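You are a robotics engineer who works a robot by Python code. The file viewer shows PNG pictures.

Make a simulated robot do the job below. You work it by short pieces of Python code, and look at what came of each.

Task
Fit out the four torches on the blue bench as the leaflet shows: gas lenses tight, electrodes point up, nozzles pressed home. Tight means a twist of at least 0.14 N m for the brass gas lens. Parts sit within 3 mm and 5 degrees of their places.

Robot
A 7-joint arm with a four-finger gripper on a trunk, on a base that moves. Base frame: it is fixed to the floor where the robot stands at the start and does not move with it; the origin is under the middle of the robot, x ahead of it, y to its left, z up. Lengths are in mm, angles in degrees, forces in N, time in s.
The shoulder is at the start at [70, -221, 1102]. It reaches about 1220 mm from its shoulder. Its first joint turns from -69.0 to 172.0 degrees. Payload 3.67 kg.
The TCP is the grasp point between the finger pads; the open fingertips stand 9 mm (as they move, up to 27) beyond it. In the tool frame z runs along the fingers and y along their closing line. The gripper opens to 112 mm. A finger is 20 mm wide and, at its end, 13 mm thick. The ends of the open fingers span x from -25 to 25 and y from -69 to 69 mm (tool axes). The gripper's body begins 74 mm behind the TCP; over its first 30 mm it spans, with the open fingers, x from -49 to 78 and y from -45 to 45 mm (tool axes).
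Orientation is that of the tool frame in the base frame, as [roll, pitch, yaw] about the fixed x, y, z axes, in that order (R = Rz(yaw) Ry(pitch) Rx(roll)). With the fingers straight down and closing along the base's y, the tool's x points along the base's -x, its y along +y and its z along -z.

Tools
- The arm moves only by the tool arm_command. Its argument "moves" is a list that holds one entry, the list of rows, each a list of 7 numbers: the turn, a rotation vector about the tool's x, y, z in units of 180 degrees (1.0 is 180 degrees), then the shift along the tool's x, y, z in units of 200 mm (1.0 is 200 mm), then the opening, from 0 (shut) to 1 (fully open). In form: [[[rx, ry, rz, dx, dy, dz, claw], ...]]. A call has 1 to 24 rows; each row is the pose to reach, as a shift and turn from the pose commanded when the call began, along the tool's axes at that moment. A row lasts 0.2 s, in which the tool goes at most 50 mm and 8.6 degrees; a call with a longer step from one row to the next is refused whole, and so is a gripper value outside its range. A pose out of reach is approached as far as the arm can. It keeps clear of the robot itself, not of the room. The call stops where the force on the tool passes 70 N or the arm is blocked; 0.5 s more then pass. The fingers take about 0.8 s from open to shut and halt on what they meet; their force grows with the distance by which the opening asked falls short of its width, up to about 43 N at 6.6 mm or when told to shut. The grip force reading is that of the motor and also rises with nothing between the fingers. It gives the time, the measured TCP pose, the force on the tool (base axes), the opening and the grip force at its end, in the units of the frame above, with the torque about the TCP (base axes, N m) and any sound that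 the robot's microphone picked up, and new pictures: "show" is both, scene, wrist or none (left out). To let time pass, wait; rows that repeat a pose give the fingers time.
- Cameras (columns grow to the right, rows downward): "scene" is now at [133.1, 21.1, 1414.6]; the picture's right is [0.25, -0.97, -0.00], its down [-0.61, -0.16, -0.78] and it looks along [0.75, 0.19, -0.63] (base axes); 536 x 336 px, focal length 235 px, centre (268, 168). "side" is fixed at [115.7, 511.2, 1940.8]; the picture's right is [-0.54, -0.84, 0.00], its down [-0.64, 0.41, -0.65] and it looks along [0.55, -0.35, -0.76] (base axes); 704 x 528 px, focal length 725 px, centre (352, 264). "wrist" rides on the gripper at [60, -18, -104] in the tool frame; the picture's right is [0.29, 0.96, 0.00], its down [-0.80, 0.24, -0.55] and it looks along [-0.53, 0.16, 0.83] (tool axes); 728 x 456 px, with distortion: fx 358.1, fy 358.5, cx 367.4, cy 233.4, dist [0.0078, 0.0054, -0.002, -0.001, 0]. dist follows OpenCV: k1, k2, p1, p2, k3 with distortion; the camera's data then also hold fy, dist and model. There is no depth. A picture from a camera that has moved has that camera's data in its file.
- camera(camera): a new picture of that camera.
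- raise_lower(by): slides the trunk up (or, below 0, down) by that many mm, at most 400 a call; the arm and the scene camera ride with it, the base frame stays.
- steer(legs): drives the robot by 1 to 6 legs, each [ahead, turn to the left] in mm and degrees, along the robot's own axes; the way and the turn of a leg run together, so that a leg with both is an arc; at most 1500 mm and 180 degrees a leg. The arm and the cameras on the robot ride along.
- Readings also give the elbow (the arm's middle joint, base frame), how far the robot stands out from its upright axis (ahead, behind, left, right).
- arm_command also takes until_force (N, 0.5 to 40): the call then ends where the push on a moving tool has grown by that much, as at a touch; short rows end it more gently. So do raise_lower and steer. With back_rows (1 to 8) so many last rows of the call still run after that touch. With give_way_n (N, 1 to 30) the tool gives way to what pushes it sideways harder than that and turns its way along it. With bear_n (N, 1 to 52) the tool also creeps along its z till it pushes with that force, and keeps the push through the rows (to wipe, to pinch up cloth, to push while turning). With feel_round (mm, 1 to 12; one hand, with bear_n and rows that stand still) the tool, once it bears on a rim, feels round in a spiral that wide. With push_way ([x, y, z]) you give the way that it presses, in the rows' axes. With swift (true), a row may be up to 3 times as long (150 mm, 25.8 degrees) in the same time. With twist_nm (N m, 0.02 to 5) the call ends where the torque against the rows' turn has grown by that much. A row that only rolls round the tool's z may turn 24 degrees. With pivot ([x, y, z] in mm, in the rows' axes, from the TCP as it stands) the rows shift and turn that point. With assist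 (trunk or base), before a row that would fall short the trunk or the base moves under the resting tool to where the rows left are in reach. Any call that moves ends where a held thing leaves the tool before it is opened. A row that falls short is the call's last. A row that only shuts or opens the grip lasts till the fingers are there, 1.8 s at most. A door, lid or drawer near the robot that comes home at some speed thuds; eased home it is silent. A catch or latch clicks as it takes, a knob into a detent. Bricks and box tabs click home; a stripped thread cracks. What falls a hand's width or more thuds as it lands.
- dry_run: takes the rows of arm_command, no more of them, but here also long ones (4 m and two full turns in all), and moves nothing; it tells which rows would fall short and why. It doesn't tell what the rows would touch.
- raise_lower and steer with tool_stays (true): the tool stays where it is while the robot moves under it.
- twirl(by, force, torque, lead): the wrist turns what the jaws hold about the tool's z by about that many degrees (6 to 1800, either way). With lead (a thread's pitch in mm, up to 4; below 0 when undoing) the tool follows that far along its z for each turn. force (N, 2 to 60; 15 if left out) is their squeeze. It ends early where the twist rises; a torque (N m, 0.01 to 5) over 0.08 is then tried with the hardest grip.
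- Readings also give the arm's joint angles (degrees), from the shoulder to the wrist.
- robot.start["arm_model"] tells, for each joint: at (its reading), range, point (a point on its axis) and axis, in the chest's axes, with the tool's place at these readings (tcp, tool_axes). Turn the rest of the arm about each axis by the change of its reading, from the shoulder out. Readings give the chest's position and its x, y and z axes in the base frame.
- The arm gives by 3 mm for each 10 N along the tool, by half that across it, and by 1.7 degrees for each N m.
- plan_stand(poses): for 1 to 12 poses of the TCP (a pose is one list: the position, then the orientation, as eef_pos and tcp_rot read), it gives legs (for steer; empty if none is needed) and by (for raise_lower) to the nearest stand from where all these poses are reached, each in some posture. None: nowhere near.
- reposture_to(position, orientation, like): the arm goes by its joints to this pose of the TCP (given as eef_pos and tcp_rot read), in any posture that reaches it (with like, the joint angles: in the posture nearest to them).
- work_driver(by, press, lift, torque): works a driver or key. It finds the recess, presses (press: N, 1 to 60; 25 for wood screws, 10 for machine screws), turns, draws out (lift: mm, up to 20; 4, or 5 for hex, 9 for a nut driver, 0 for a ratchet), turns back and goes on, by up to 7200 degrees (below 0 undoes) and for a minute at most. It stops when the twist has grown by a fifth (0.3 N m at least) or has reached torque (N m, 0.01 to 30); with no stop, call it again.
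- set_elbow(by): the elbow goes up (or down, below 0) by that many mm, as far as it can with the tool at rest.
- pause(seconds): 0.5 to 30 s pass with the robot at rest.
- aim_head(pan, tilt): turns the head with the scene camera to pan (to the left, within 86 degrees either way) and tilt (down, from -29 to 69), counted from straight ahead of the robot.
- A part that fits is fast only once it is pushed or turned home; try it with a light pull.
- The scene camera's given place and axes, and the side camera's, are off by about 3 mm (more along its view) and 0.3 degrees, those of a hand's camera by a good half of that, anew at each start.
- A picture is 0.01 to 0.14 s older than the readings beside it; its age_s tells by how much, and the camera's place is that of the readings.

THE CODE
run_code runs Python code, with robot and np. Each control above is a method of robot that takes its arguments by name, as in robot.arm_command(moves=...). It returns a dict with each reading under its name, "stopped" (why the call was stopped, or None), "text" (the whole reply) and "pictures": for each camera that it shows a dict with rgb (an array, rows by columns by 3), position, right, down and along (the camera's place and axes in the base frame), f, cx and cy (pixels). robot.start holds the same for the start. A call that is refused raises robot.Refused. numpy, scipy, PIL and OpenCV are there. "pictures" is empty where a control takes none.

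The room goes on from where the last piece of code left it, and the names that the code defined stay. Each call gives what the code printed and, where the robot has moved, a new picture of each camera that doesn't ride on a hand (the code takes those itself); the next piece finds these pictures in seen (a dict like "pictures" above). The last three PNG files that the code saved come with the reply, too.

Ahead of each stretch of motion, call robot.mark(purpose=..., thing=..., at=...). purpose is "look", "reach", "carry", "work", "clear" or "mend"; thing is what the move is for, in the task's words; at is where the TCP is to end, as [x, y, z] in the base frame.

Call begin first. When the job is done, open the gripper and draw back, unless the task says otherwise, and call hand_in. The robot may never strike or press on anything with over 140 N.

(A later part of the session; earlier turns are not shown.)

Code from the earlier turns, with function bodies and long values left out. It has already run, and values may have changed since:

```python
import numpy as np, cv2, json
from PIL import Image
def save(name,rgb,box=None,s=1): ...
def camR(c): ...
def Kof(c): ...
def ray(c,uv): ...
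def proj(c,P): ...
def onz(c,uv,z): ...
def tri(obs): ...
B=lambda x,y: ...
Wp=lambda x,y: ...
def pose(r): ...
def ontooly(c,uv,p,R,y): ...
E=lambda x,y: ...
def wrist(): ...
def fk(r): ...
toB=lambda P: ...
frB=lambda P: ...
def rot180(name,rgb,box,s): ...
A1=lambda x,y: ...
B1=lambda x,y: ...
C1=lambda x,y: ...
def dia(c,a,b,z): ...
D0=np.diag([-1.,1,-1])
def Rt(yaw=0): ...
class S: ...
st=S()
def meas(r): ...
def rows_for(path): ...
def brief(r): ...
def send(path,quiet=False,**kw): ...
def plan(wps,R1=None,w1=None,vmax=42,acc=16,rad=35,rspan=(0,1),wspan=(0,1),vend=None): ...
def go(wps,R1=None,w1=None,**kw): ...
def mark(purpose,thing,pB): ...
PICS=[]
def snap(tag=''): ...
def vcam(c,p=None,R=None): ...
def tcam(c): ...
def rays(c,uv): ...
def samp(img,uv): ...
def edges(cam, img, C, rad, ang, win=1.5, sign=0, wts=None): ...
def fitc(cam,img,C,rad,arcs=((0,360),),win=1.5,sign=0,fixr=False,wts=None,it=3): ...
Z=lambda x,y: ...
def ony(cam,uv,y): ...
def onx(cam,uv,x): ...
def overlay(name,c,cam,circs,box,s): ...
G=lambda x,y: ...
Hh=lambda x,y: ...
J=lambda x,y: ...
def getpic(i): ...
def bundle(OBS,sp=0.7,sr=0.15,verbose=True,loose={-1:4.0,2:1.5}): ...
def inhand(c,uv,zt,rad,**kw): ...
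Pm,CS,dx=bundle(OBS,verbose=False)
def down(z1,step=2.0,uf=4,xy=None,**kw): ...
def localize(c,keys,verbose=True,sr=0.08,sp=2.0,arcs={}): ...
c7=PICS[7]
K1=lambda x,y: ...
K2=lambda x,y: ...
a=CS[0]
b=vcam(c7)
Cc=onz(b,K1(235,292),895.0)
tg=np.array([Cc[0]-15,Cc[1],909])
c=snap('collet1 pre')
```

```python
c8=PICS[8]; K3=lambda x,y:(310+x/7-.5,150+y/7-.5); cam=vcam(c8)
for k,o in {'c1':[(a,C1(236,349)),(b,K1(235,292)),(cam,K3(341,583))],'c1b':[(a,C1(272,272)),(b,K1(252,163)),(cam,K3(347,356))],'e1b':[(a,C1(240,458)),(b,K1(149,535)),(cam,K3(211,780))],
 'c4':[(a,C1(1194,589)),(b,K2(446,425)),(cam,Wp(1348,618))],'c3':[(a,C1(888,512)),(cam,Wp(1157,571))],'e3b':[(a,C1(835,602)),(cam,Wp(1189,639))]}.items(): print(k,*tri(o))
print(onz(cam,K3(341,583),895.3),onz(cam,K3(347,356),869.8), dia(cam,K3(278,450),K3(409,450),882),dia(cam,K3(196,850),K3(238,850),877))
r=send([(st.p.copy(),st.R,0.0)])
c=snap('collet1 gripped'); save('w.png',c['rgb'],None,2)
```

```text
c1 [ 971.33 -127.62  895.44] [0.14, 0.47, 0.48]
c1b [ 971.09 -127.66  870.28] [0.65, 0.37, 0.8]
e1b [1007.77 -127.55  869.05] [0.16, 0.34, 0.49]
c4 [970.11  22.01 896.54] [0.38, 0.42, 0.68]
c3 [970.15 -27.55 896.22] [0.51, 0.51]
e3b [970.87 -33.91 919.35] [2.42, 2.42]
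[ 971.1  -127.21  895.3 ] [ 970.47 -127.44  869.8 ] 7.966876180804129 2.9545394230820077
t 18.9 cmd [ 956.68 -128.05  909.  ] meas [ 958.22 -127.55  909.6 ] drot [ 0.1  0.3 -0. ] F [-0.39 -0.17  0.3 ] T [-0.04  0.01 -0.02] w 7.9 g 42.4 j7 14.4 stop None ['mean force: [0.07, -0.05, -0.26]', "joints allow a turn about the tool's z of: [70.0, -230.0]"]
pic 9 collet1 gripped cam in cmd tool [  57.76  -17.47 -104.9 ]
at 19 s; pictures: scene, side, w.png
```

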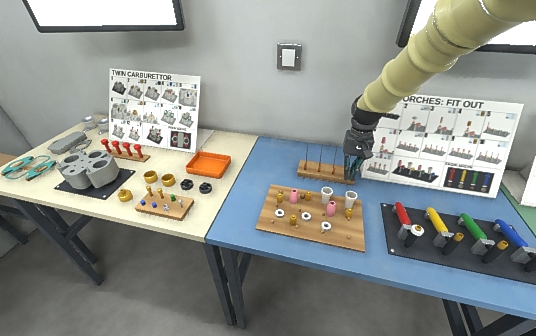

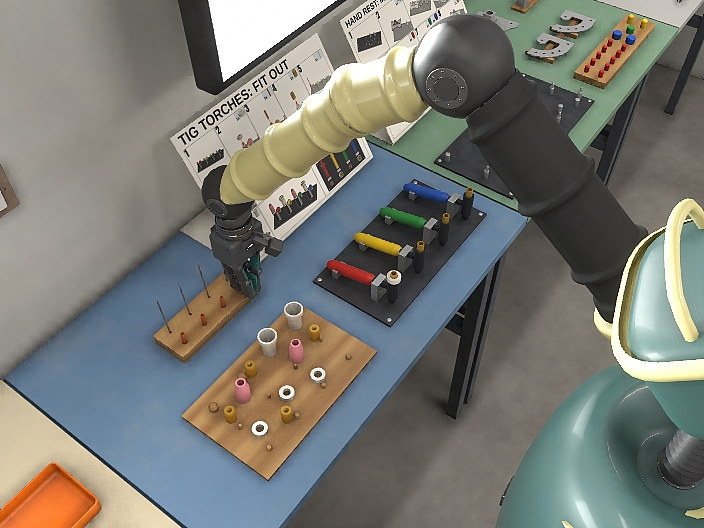

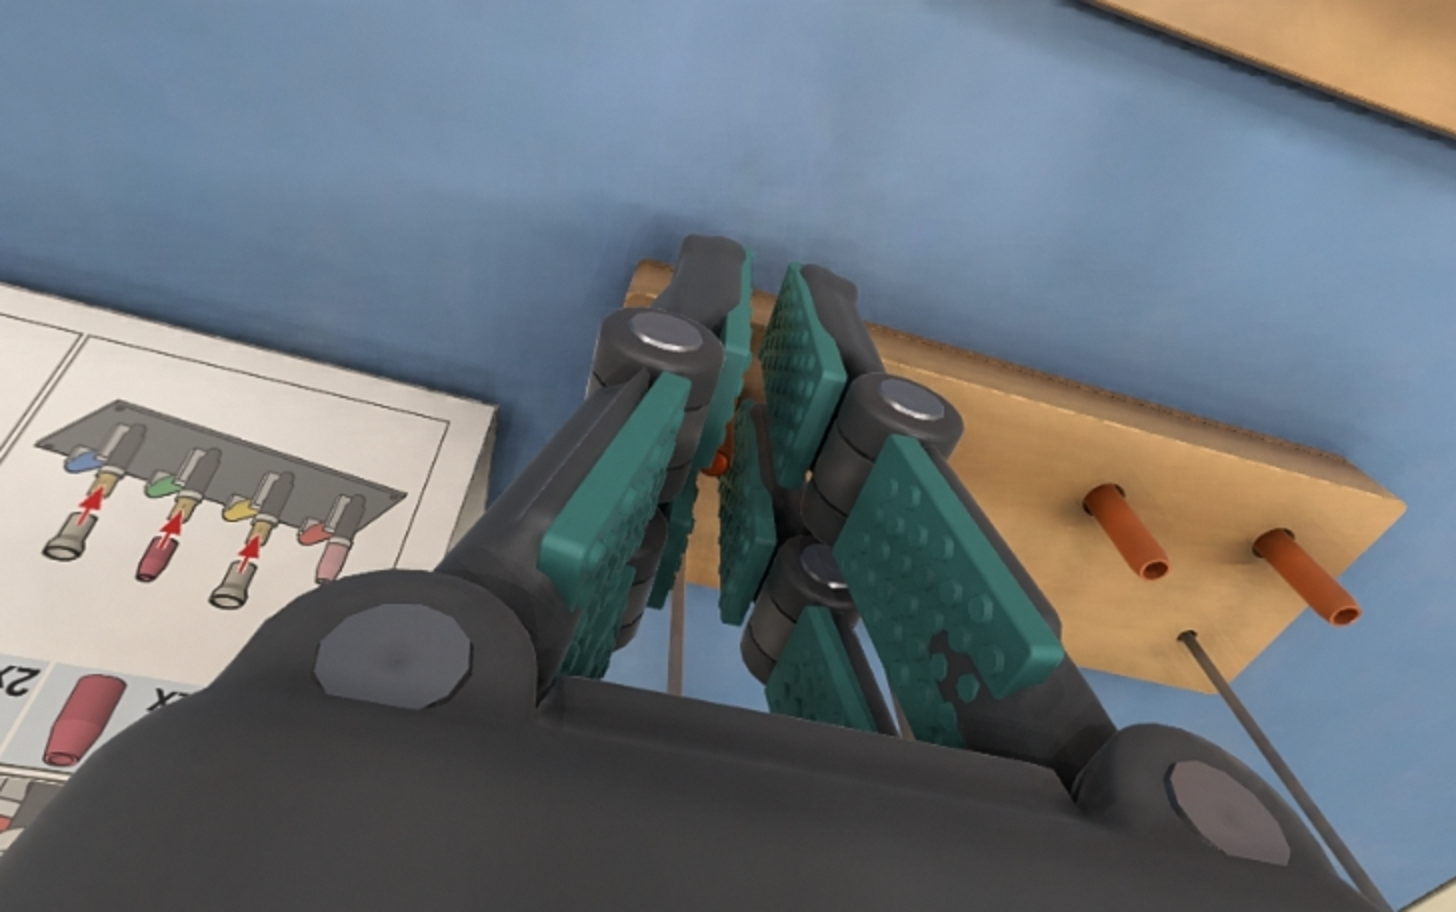

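```python
hc=np.array([-14.3,0,0]); tg=Pm['stub1']-D0@hc; print(tg)
mark('carry','copper collet',[tg[0],tg[1],970])
go([[st.p[0],st.p[1],975],[800,-230,1035],[tg[0],tg[1],1035],[tg[0],tg[1],1018]],rad=30,acc=14)
c=snap('collet1 above red'); save('w.png',c['rgb'],None,2)
sc=robot.camera(camera='scene')['pictures']['scene']; sd=robot.camera(camera='side')['pictures']['side']
save('a.png',sd['rgb'],(360,220,430,310),10); save('b.png',sc['rgb'],(385,180,465,260),10)
x=localize(c,['stub2','screw1','pegA1','pegA2','ring2','ring3','lens1','pink1'])
```

```text
[ 715.68 -278.75  941.23]
t 21.9 cmd [ 715.68 -278.75 1018.  ] meas [ 716.32 -279.45 1017.5 ] drot [ 0.1  0.2 -0. ] F [ 0.54 -0.53 -0.1 ] T [-0.01 -0.02 -0.02] w 7.9 g 43.1 j7 8.8 stop None ["joints allow a turn about the tool's z of: [100.0, -230.0]"]
pic 10 collet1 above red cam in cmd tool [  59.7   -17.73 -104.5 ]
   stub2 [0.19 0.4  0.  ] 4.84 0.071
   screw1 [0.5  0.49 0.  ] 3.66 0.167
   pegA1 [0.26 0.12 0.  ] 3.25 0.015
   pegA2 [0.22 0.24 0.  ] 3.25 0.074
   ring2 [0.35 0.32 0.  ] 6.89 0.077
   ring3 [0.18 0.44 0.  ] 6.87 0.085
   lens1 [0.32 0.79 0.  ] 4.57 0.076
   pink1 [0.24 0.43 0.  ] 5.88 0.079
pose offset [-0.16 -0.35  0.08 -0.01  0.05 -0.01] n 7 rms 0.5
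at 22 s; pictures: scene, side, w.png, a.png, b.png
```

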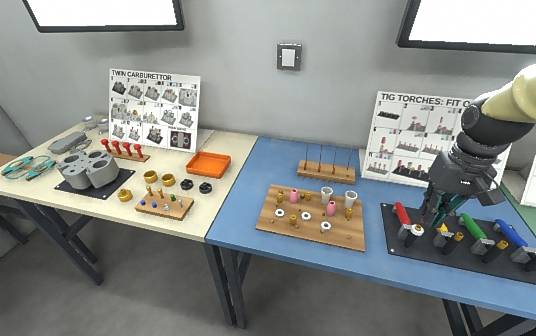

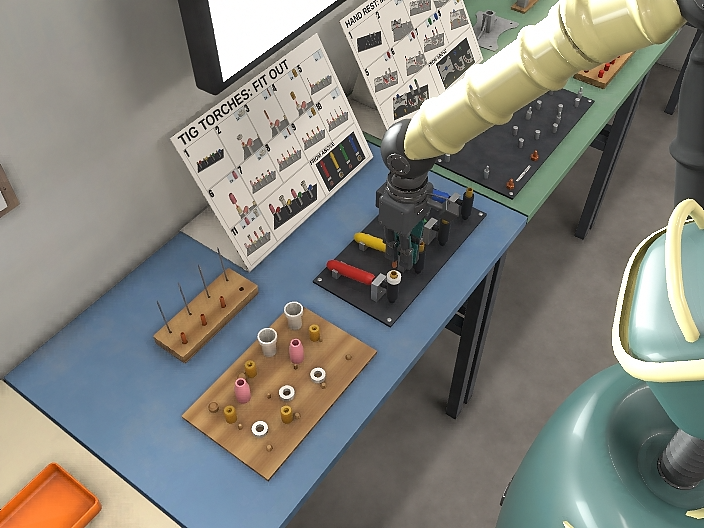

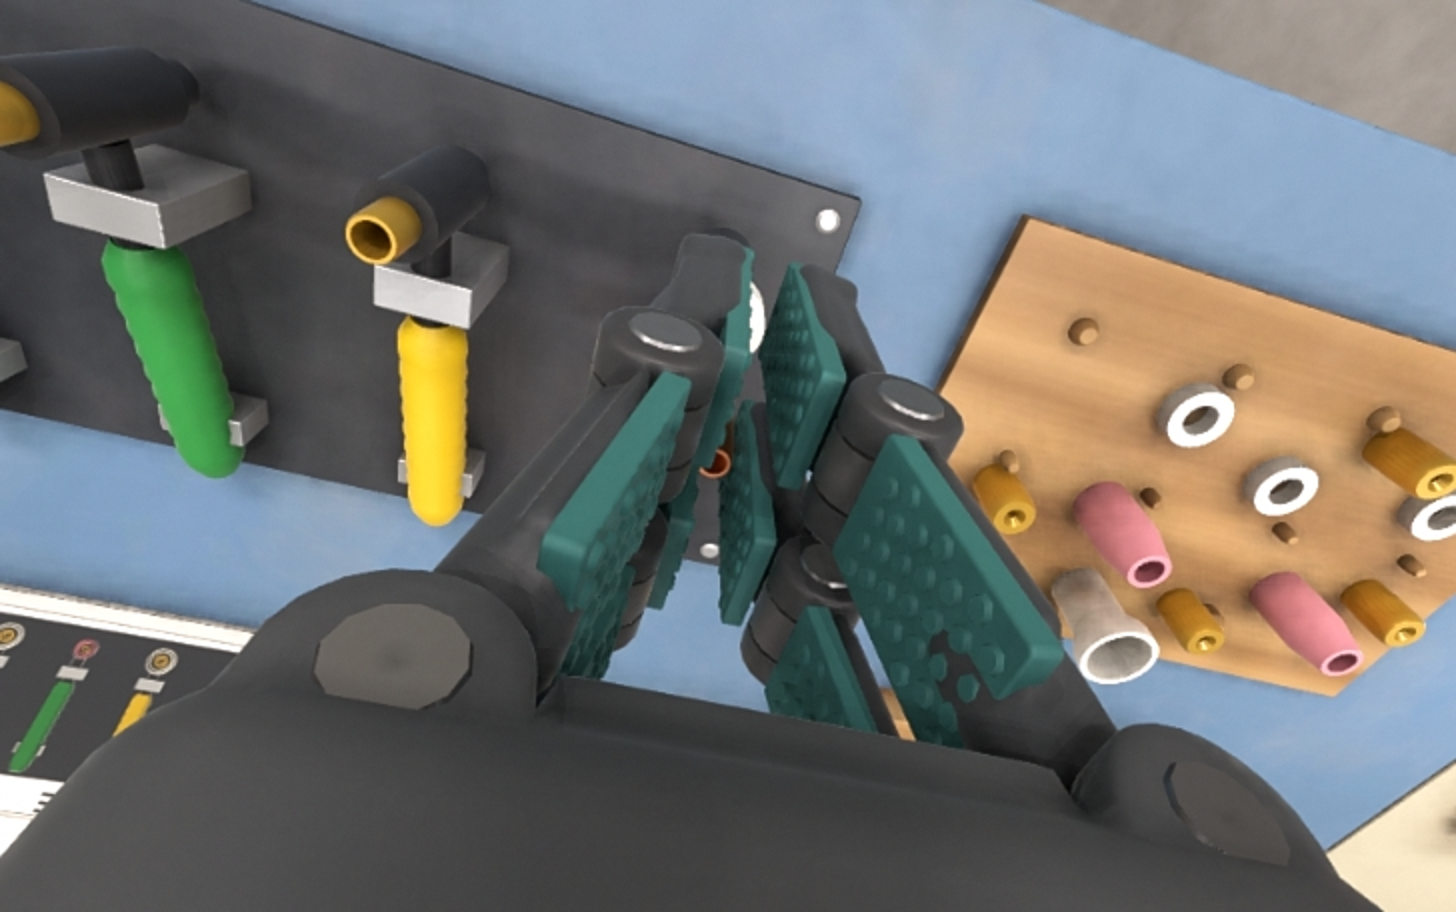

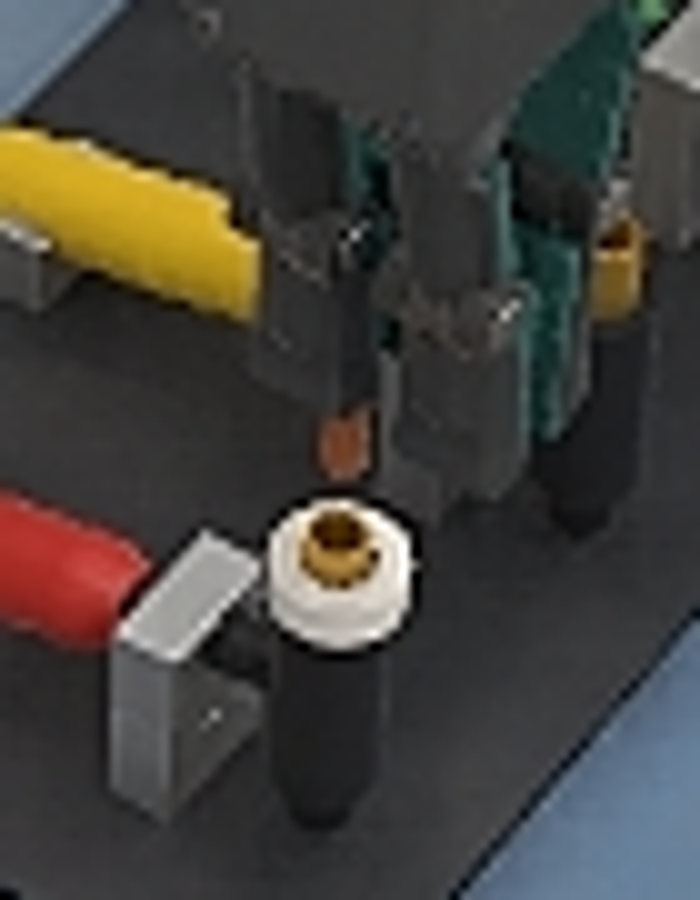

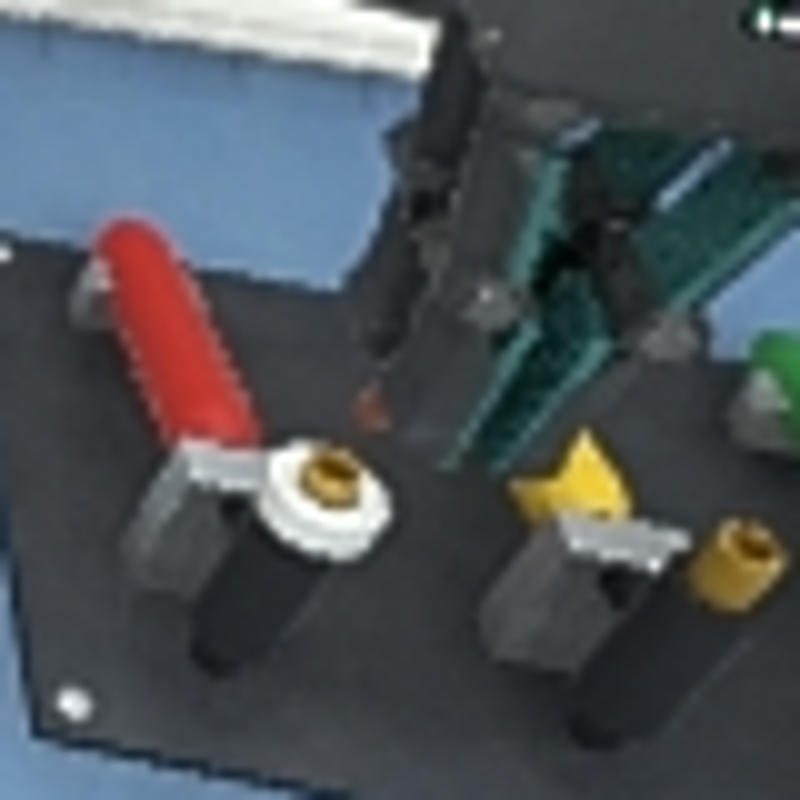

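```python
def insert(xy,zfast,z1,step=2.0,uf=4,fast=5):
    z0=st.p[2]; zs=list(np.linspace(z0,zfast,max(1,int(np.ceil((z0-zfast)/fast)))+1)[1:]) if z0>zfast else []
    za=min(z0,zfast); zs+=list(np.linspace(za,z1,int(np.ceil((za-z1)/step))+1)[1:])
    assert len(zs)<=24,len(zs)
    r=send([(np.r_[xy[:2],z],st.R,st.w) for z in zs],until_force=uf,quiet=True)
    if r['stopped'] is not None: st.p[:2]=xy[:2]
    brief(r); return r
r=insert(tg+[0.1,0.2,0],1001,969.5,step=2,uf=4)
c=snap('collet1 in'); save('w.png',c['rgb'],None,2)
sd=robot.camera(camera='side')['pictures']['side']; save('a.png',sd['rgb'],(360,230,430,320),10)
```

```text
t 26.1 cmd [ 715.78 -278.55  969.5 ] meas [ 716.41 -278.95  969.9 ] drot [ 0.1  0.3 -0. ] F [ 0.02 -0.22  0.3 ] T [ 0.01 -0.01  0.02] w 7.9 g 42.6 j7 9.1 stop None ["joints allow a turn about the tool's z of: [100.0, -230.0]"]
pic 11 collet1 in cam in cmd tool [  60.05  -16.65 -104.5 ]
at 26 s; pictures: scene, side, w.png, a.png
```

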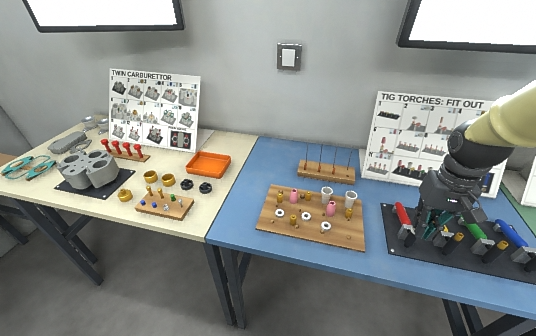

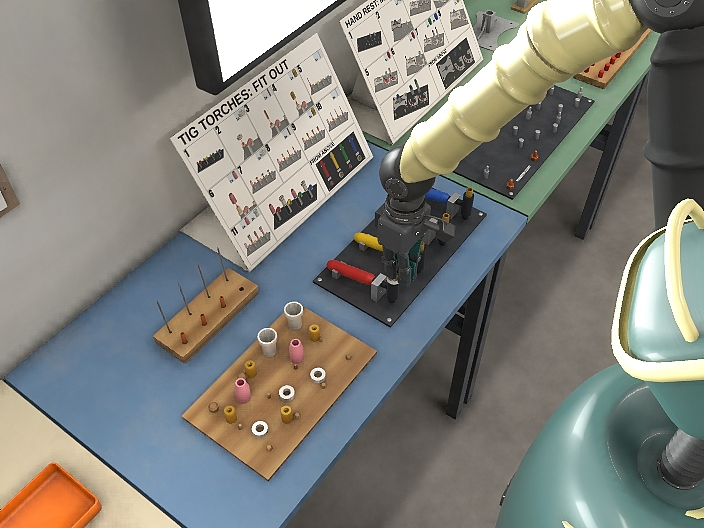

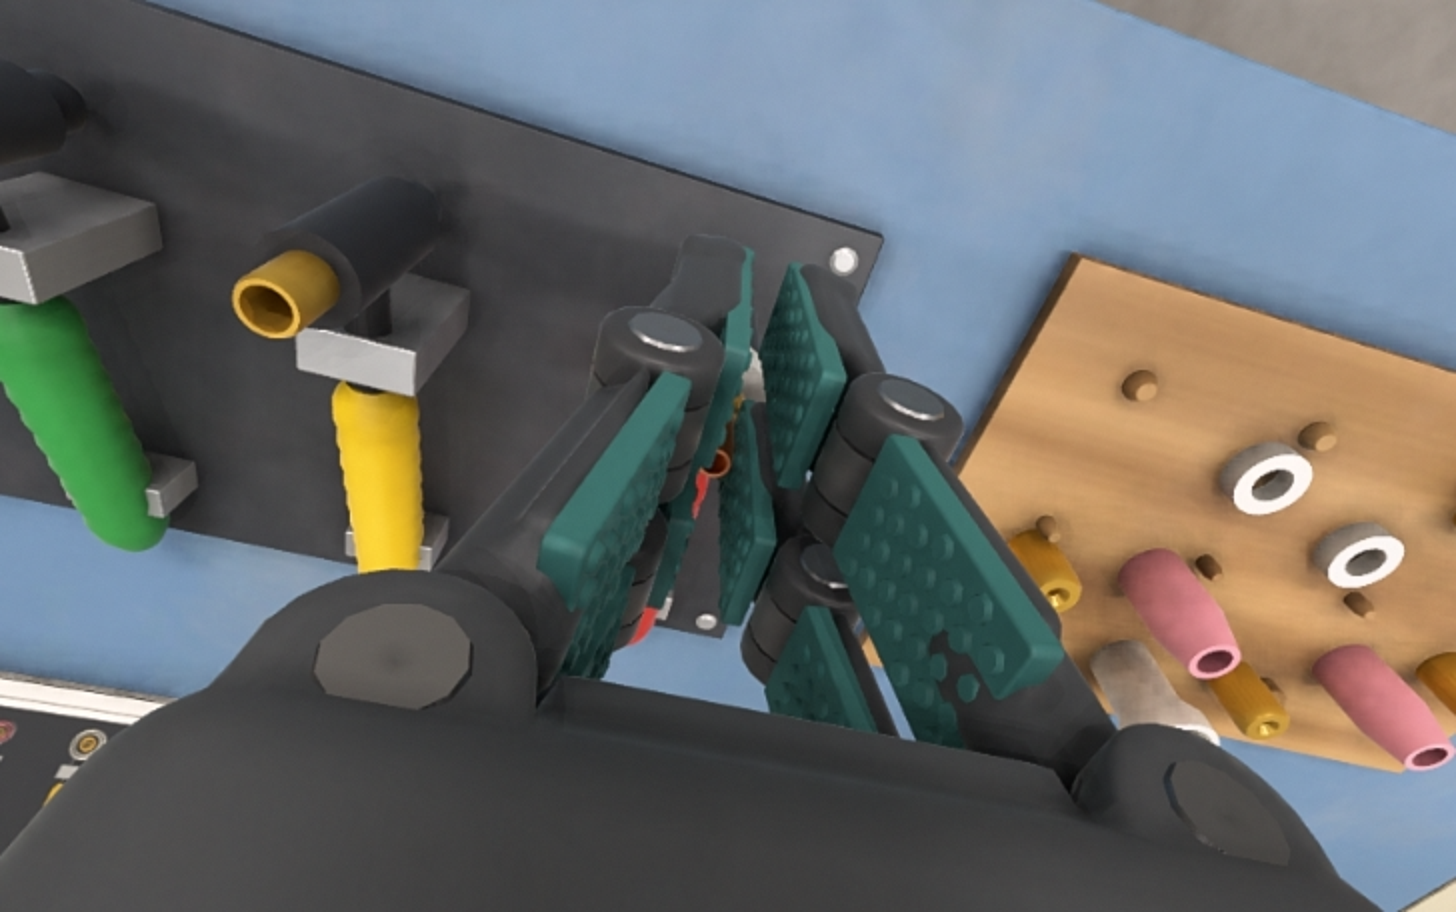

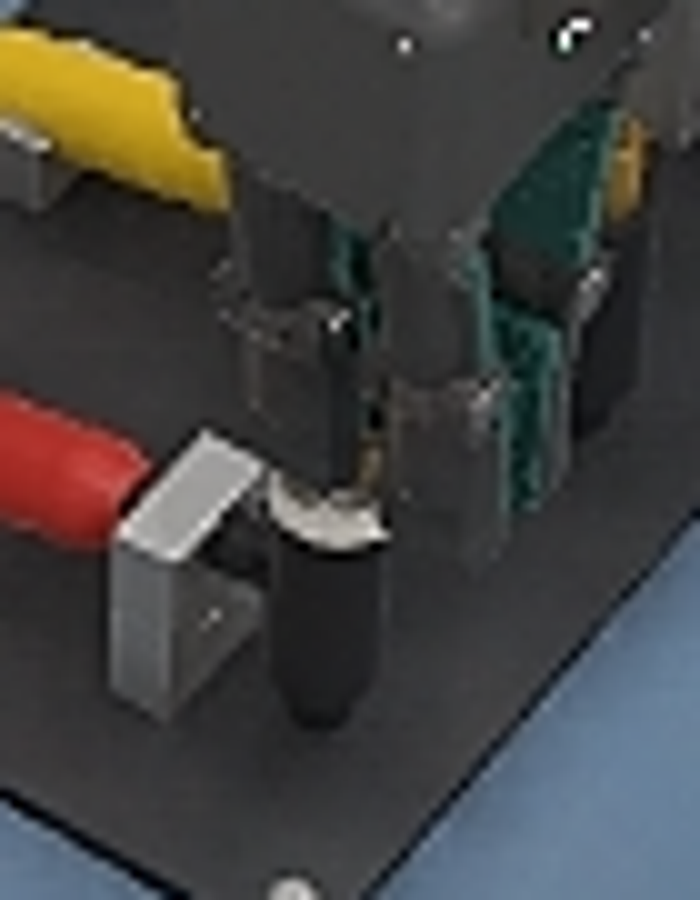

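```python
mark('clear','copper collet',[st.p[0],st.p[1],1000])
send([(st.p.copy(),st.R,28)])
c=snap('collet1 released'); save('a.png',c['rgb'],(310,130,430,280),8)
```

```text
t 26.9 cmd [ 715.78 -278.55  969.5 ] meas [ 715.81 -278.83  970.7 ] drot [ 0.1  0.2 -0. ] F [-0.12  0.8   0.4 ] T [ 0.   -0.02  0.  ] w 27.6 g 0.0 j7 9.1 stop None ['mean force: [-0.33, 0.33, 0.81]', "joints allow a turn about the tool's z of: [100.0, -230.0]"]
pic 12 collet1 released cam in cmd tool [  59.03  -17.05 -104.2 ]
at 27 s; pictures: scene, side, a.png
```

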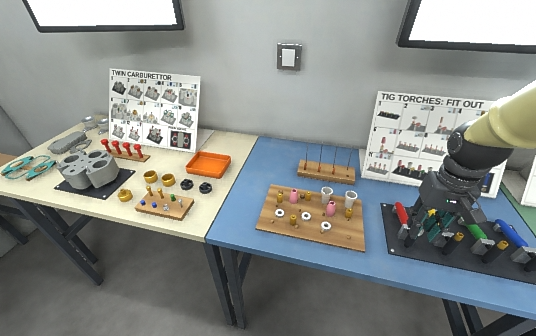

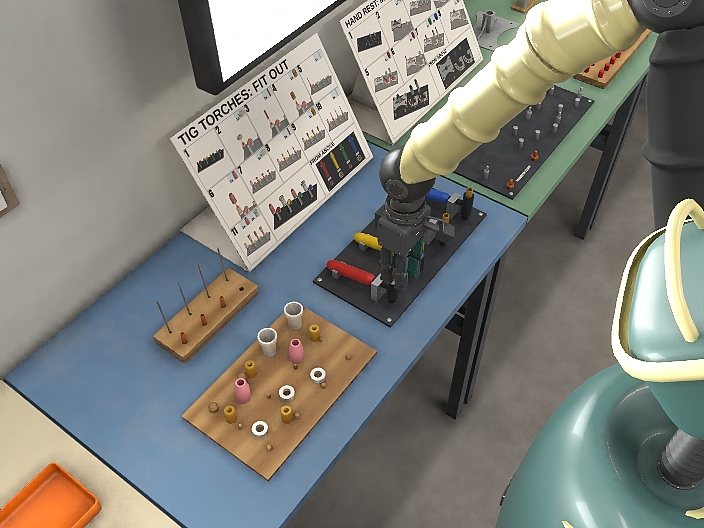

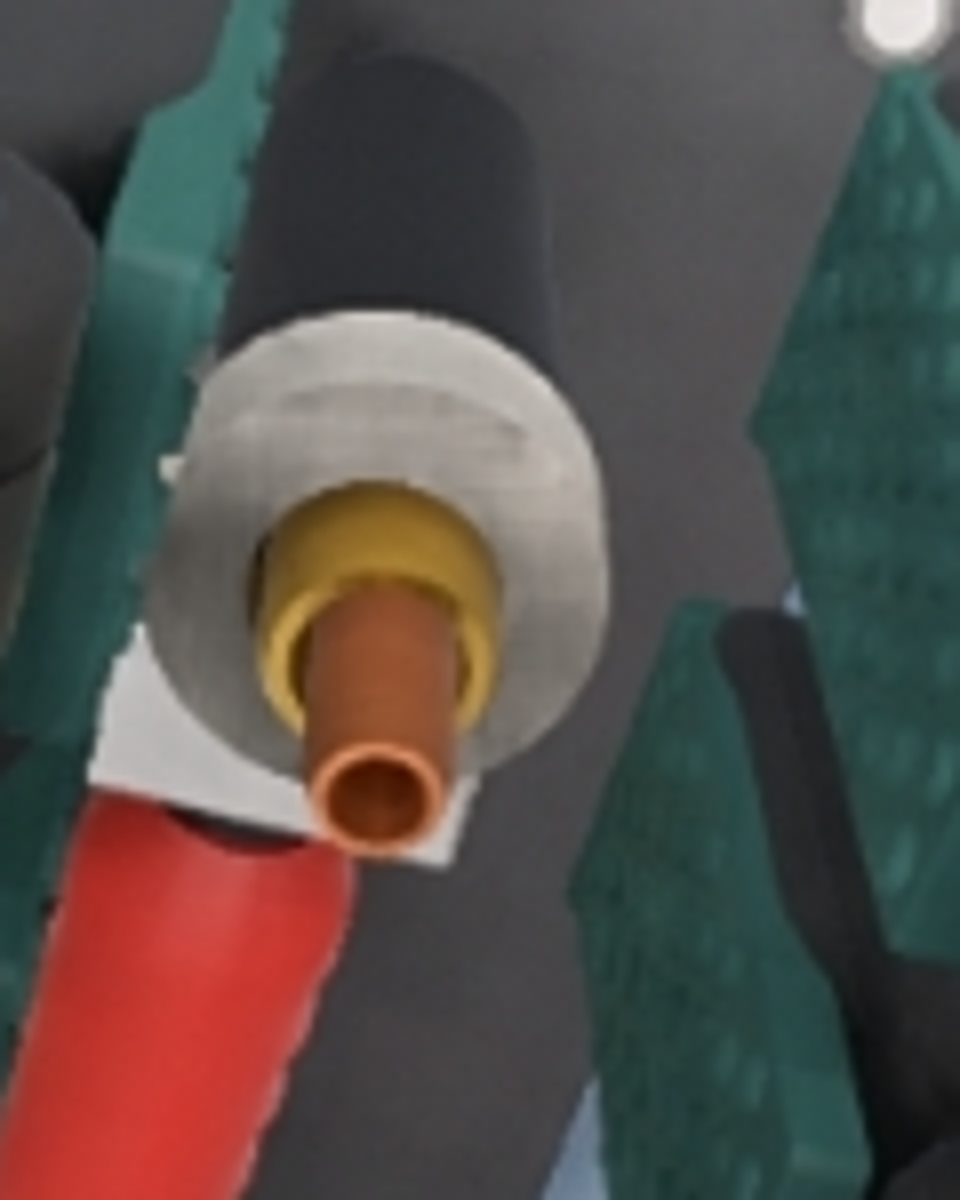

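```python
cam=vcam(PICS[12]); o,v=ray(cam,(310+378/8-.5,130+801/8-.5)); t=(Pm['stub1'][0]-o[0])/v[0]; print('collet top',o+t*v)
L=Pm['lens1']; tg=np.array([L[0],L[1],891.5])
mark('reach','brass gas lens',tg)
go([[st.p[0],st.p[1],1010],[L[0],L[1],1000],[L[0],L[1],930],tg],w1=32,rad=45,acc=14)
c=snap('lens1 pre'); save('w.png',c['rgb'],None,2)
print(fitc(vcam(c),c['rgb'],L,4.5,sign=1)[:3],fitc(vcam(c),c['rgb'],L,8.7,arcs=((-70,70),),sign=0)[:3])
```

```text
collet top [ 729.98 -278.42  954.15]
t 29.6 cmd [ 797.99 -130.4   891.5 ] meas [ 798.24 -129.64  891.7 ] drot [ 0.2 -0.2  0. ] F [0.2  0.24 0.  ] T [ 0.03 -0.02 -0.03] w 31.5 g 0.1 j7 17.2 stop None ["joints allow a turn about the tool's z of: [50.0, -240.0]"]
pic 13 lens1 pre cam in cmd tool [  59.41  -17.28 -104.6 ]
(array([ 797.22, -130.8 ,  882.61]), 4.57, 0.009) (array([ 796.32, -131.16,  882.61]), 9.4, 0.069)
at 30 s; pictures: scene, side, w.png
```

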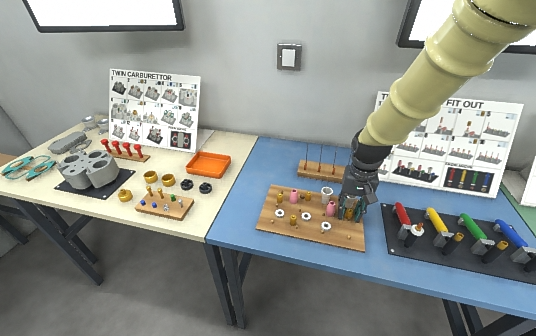

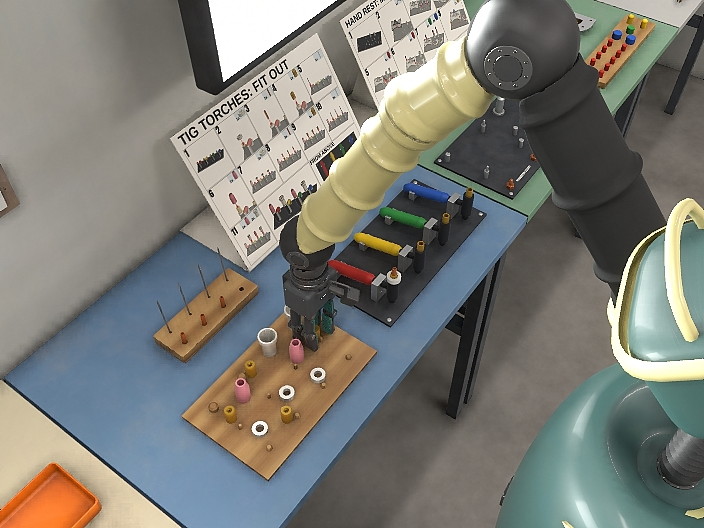

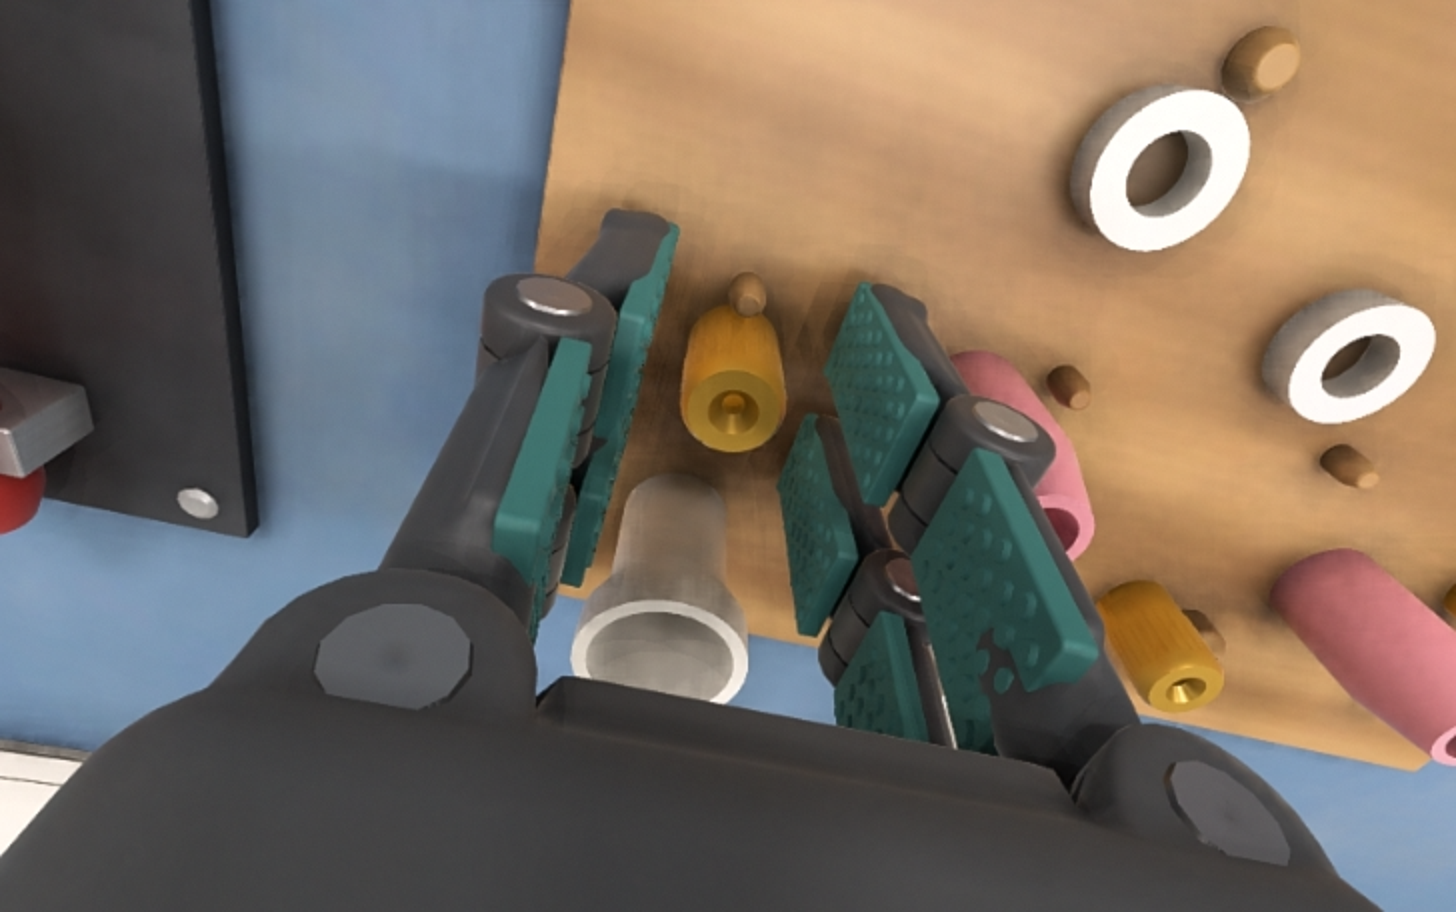

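```python
p=np.array([797.4,-130.6,891.5])
r=send([(p,st.R,24),(p,st.R,8)])
c=snap('lens1 gripped'); save('a.png',c['rgb'],(310,130,430,280),8)
for zt in (8,9,10): print(inhand(c,Wp(732,411),zt,4.55,sign=1,arcs=((20,160),)))
```

```text
t 30.4 cmd [ 797.4 -130.6  891.5] meas [ 797.25 -131.08  892.2 ] drot [0.2 0.3 0.1] F [-0.68 -0.38  1.1 ] T [-0.01  0.   -0.01] w 15.2 g 27.1 j7 17.1 stop None ["joints allow a turn about the tool's z of: [50.0, -240.0]"]
pic 14 lens1 gripped cam in cmd tool [  58.95  -17.14 -105.1 ]
(array([-0.1 ,  0.35,  8.  ]), 4.22, 0.062)
(array([-0.66,  0.55,  9.  ]), 4.24, 0.061)
(array([-1.21,  0.73, 10.  ]), 4.28, 0.058)
at 30 s; pictures: scene, side, a.png
```

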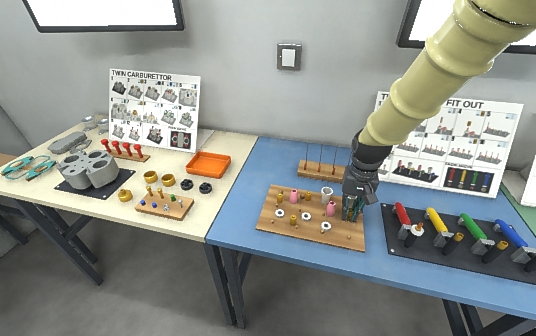

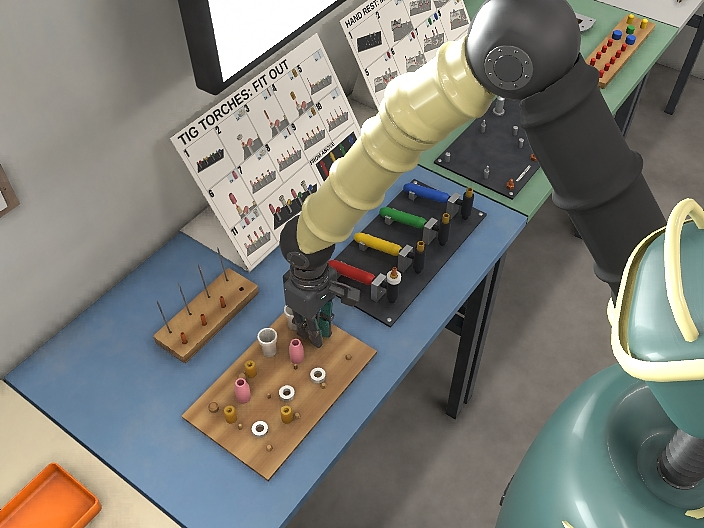

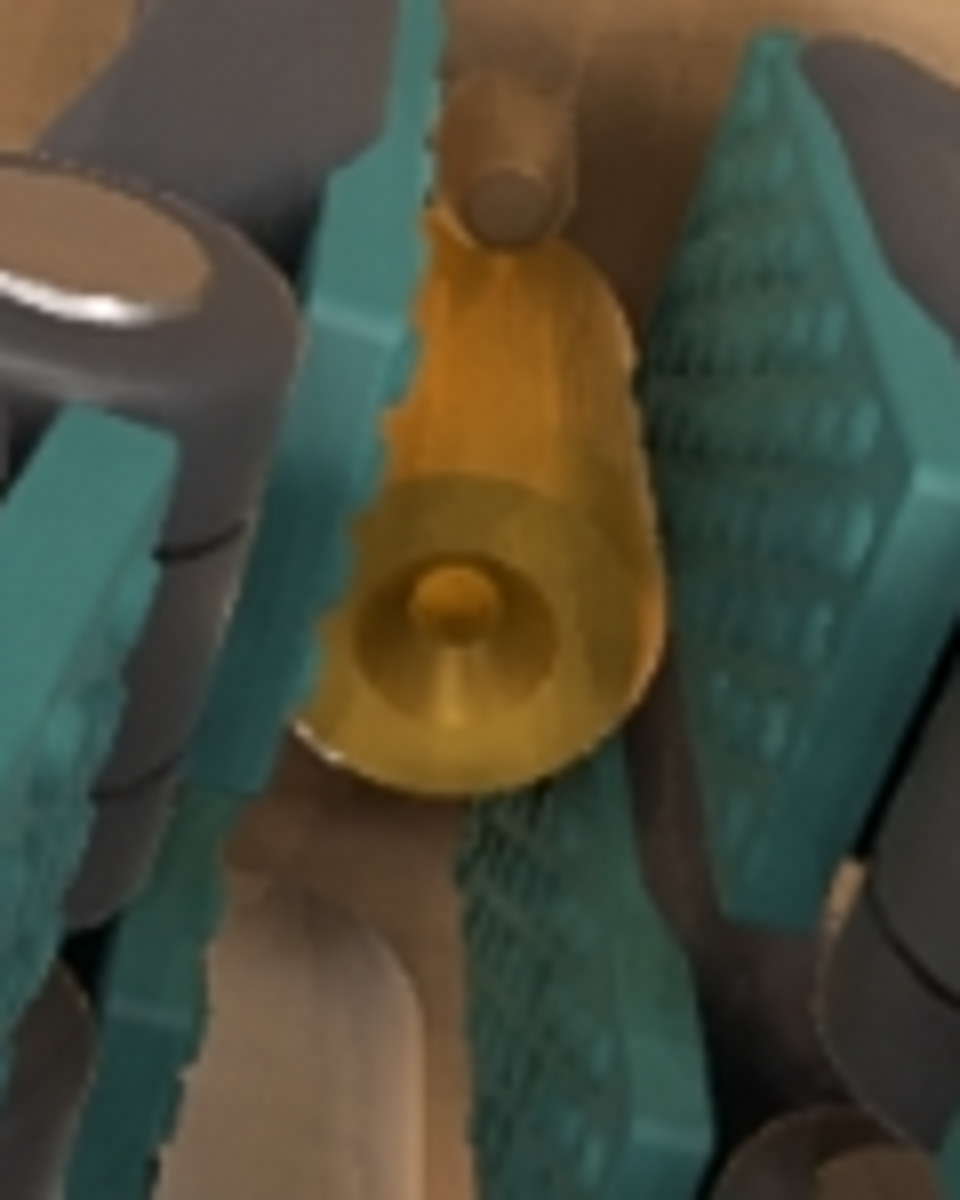

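```python
t=vcam(c,np.zeros(3),D0); hl=D0.T@onz(t,(366.5,209.6),-9); print(hl)
tg=Pm['stub1']-D0@np.array([hl[0],0,0]); print(tg)
mark('carry','brass gas lens',[tg[0],tg[1],978])
go([[st.p[0],st.p[1],975],[760,-215,1025],[tg[0],tg[1],1022],[tg[0],tg[1],1000]],rad=35,acc=14)
c=snap('lens1 above red'); save('w.png',c['rgb'],None,2)
x=localize(c,['stub2','screw1','pegA1','pegA2','ring2','ring3','pink1'],verbose=False)
```

```text
[-0.76  0.16  9.  ]
[ 729.21 -278.75  941.23]
t 32.9 cmd [ 729.21 -278.75 1000.  ] meas [ 729.23 -279.63 1000.  ] drot [ 0.1  0.1 -0. ] F [ 0.41 -0.05  0.1 ] T [-0.    0.02  0.01] w 15.2 g 28.0 j7 8.9 stop None ["joints allow a turn about the tool's z of: [100.0, -230.0]"]
pic 15 lens1 above red cam in cmd tool [  59.46  -17.07 -104.  ]
pose offset [-0.05  0.01 -0.21 -0.05  0.03  0.01] n 6 rms 0.31
at 33 s; pictures: scene, side, w.png
```

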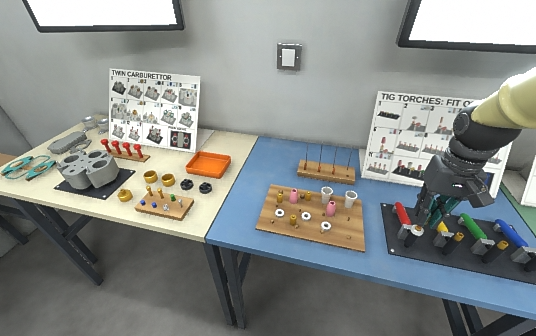

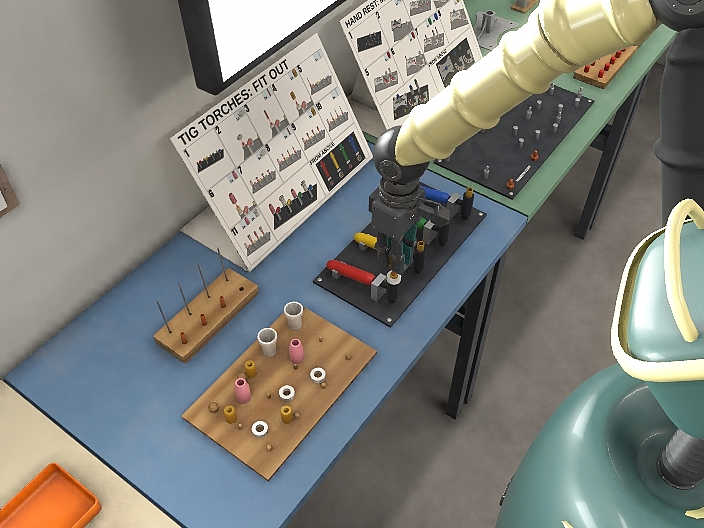

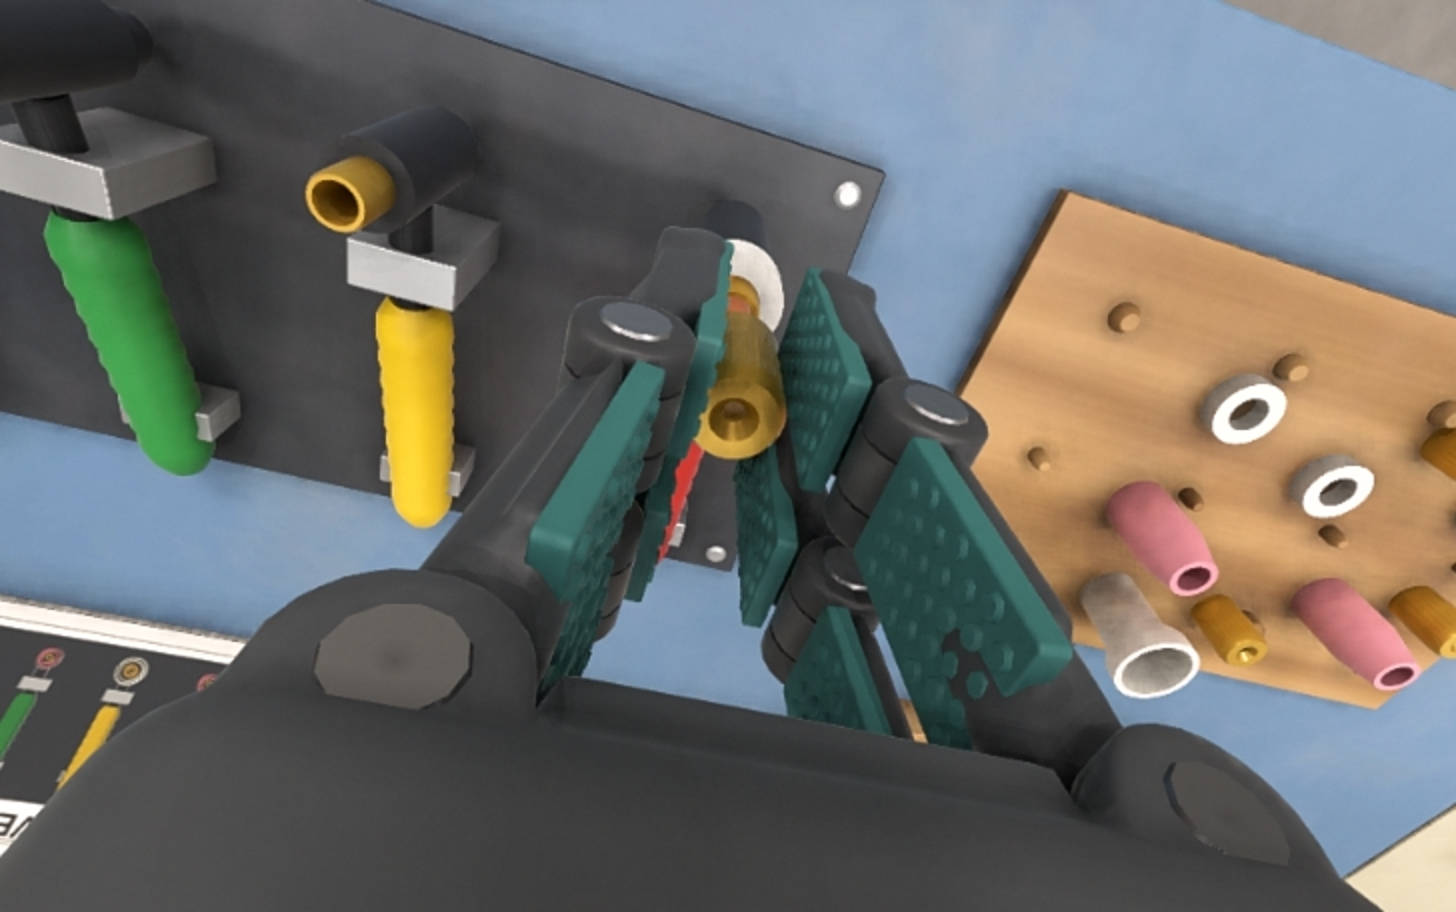

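```python
r=insert(tg,984,969,step=1.5,uf=4)
c=snap('lens1 on'); save('a.png',c['rgb'],(310,110,430,260),8)
x=localize(c,['stub2','screw1','pegA1','pegA2','ring2','ring3','pink1'],verbose=False)
```

```text
t 35.6 cmd [ 729.21 -278.75  975.5 ] meas [ 729.06 -279.24  975.5 ] drot [ 0.1  0.1 -0. ] F [-1.46  1.21  0.5 ] T [ 0.01 -0.01  0.01] w 15.2 g 27.3 j7 9.0 stop stopped in row 11: the force on the tool changed by as much as was asked; the commanded pose now lies on the row's line, as far along as the tool got ["joints allow a turn about the tool's z of: [100.0, -230.0]", "stopped in row 11: the force on the tool changed by as much as was asked; the commanded pose now lies on the row's line, as far along as the tool got"]
pic 16 lens1 on cam in cmd tool [  58.88  -16.11 -103.7 ]
pose offset [ 0.21 -0.02 -0.47 -0.02  0.01  0.03] n 6 rms 0.22
at 36 s; pictures: scene, side, a.png
```

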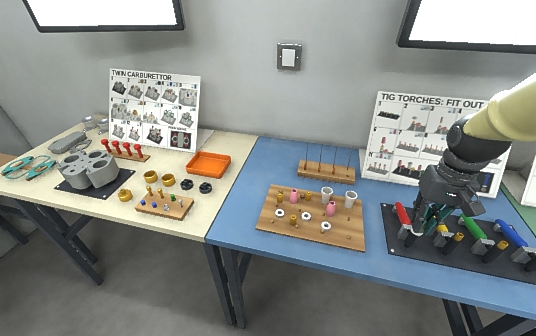

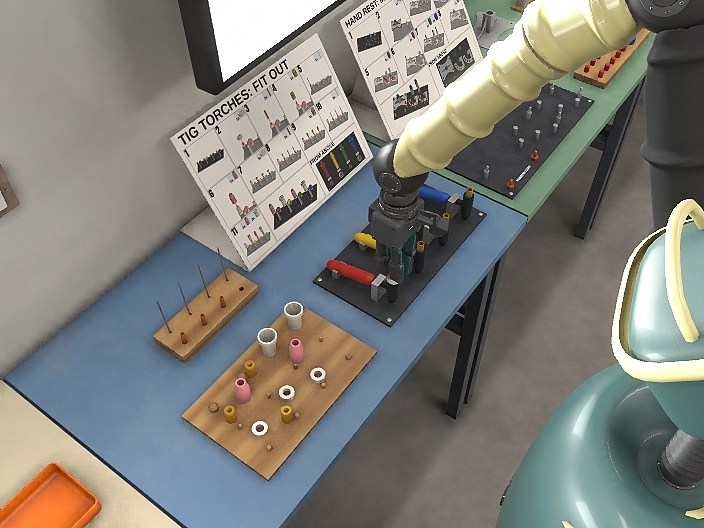

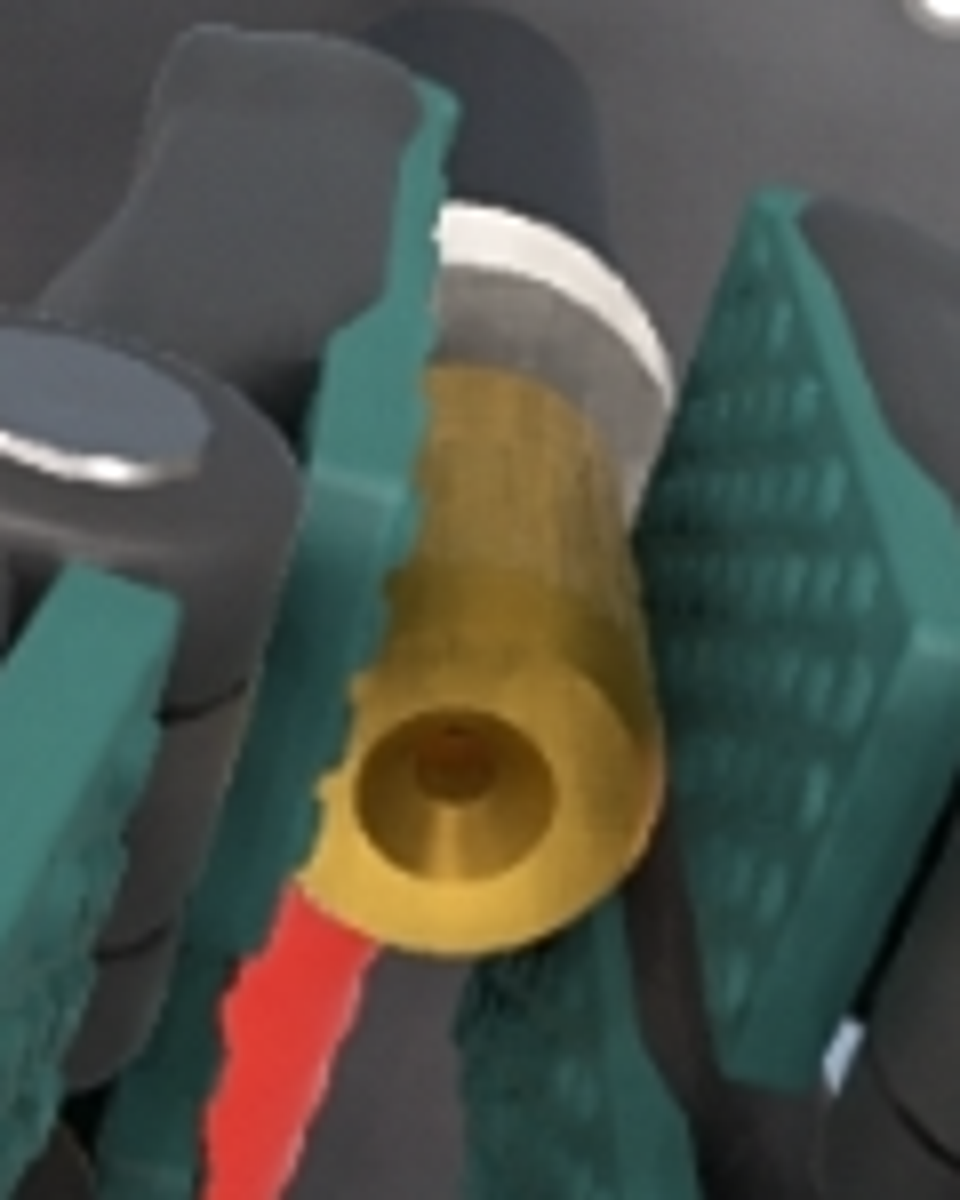

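```python
mark('work','brass gas lens',[tg[0],tg[1],971])
r=robot.twirl(by=1440,force=20,torque=0.2,lead=1.5); st.r=r
print(r['text'])
```

```text
clock: 102.8
eef_pos: [780.6, 4.0, 971.3]
tcp_rot: [179.3, 0.3, 119.6]
contact_force: [-0.1, 0.5, 0.1]
mean force: [-0.08, 0.25, 0.31]
wrist_torque: [0.02, 0.0, 0.02]
width: 24.0
grasp_force: 0.0
joint angles: [159.2, -12.2, -10.6, 128.8, 26.9, -34.6, 53.3]
elbow: [475.6, 21.4, 1564.5]
trunk travel left (down, up): [-550.0, 290.0]
robot x, y, heading: [166.2, 30.1, 21.1]
stands out: [630.0, 280.0, 300.0, 312.0]
chest position: [165.3, 30.8, 1102.2]
chest axes: [[0.9321, 0.3621, -0.0001], [-0.3621, 0.9321, 0.0003], [0.0002, -0.0002, 1.0]]
head pan, tilt: [14.4, 39.1]
fingers rolled: 1160.0
strokes: 7
at 103 s; pictures: scene, side
```

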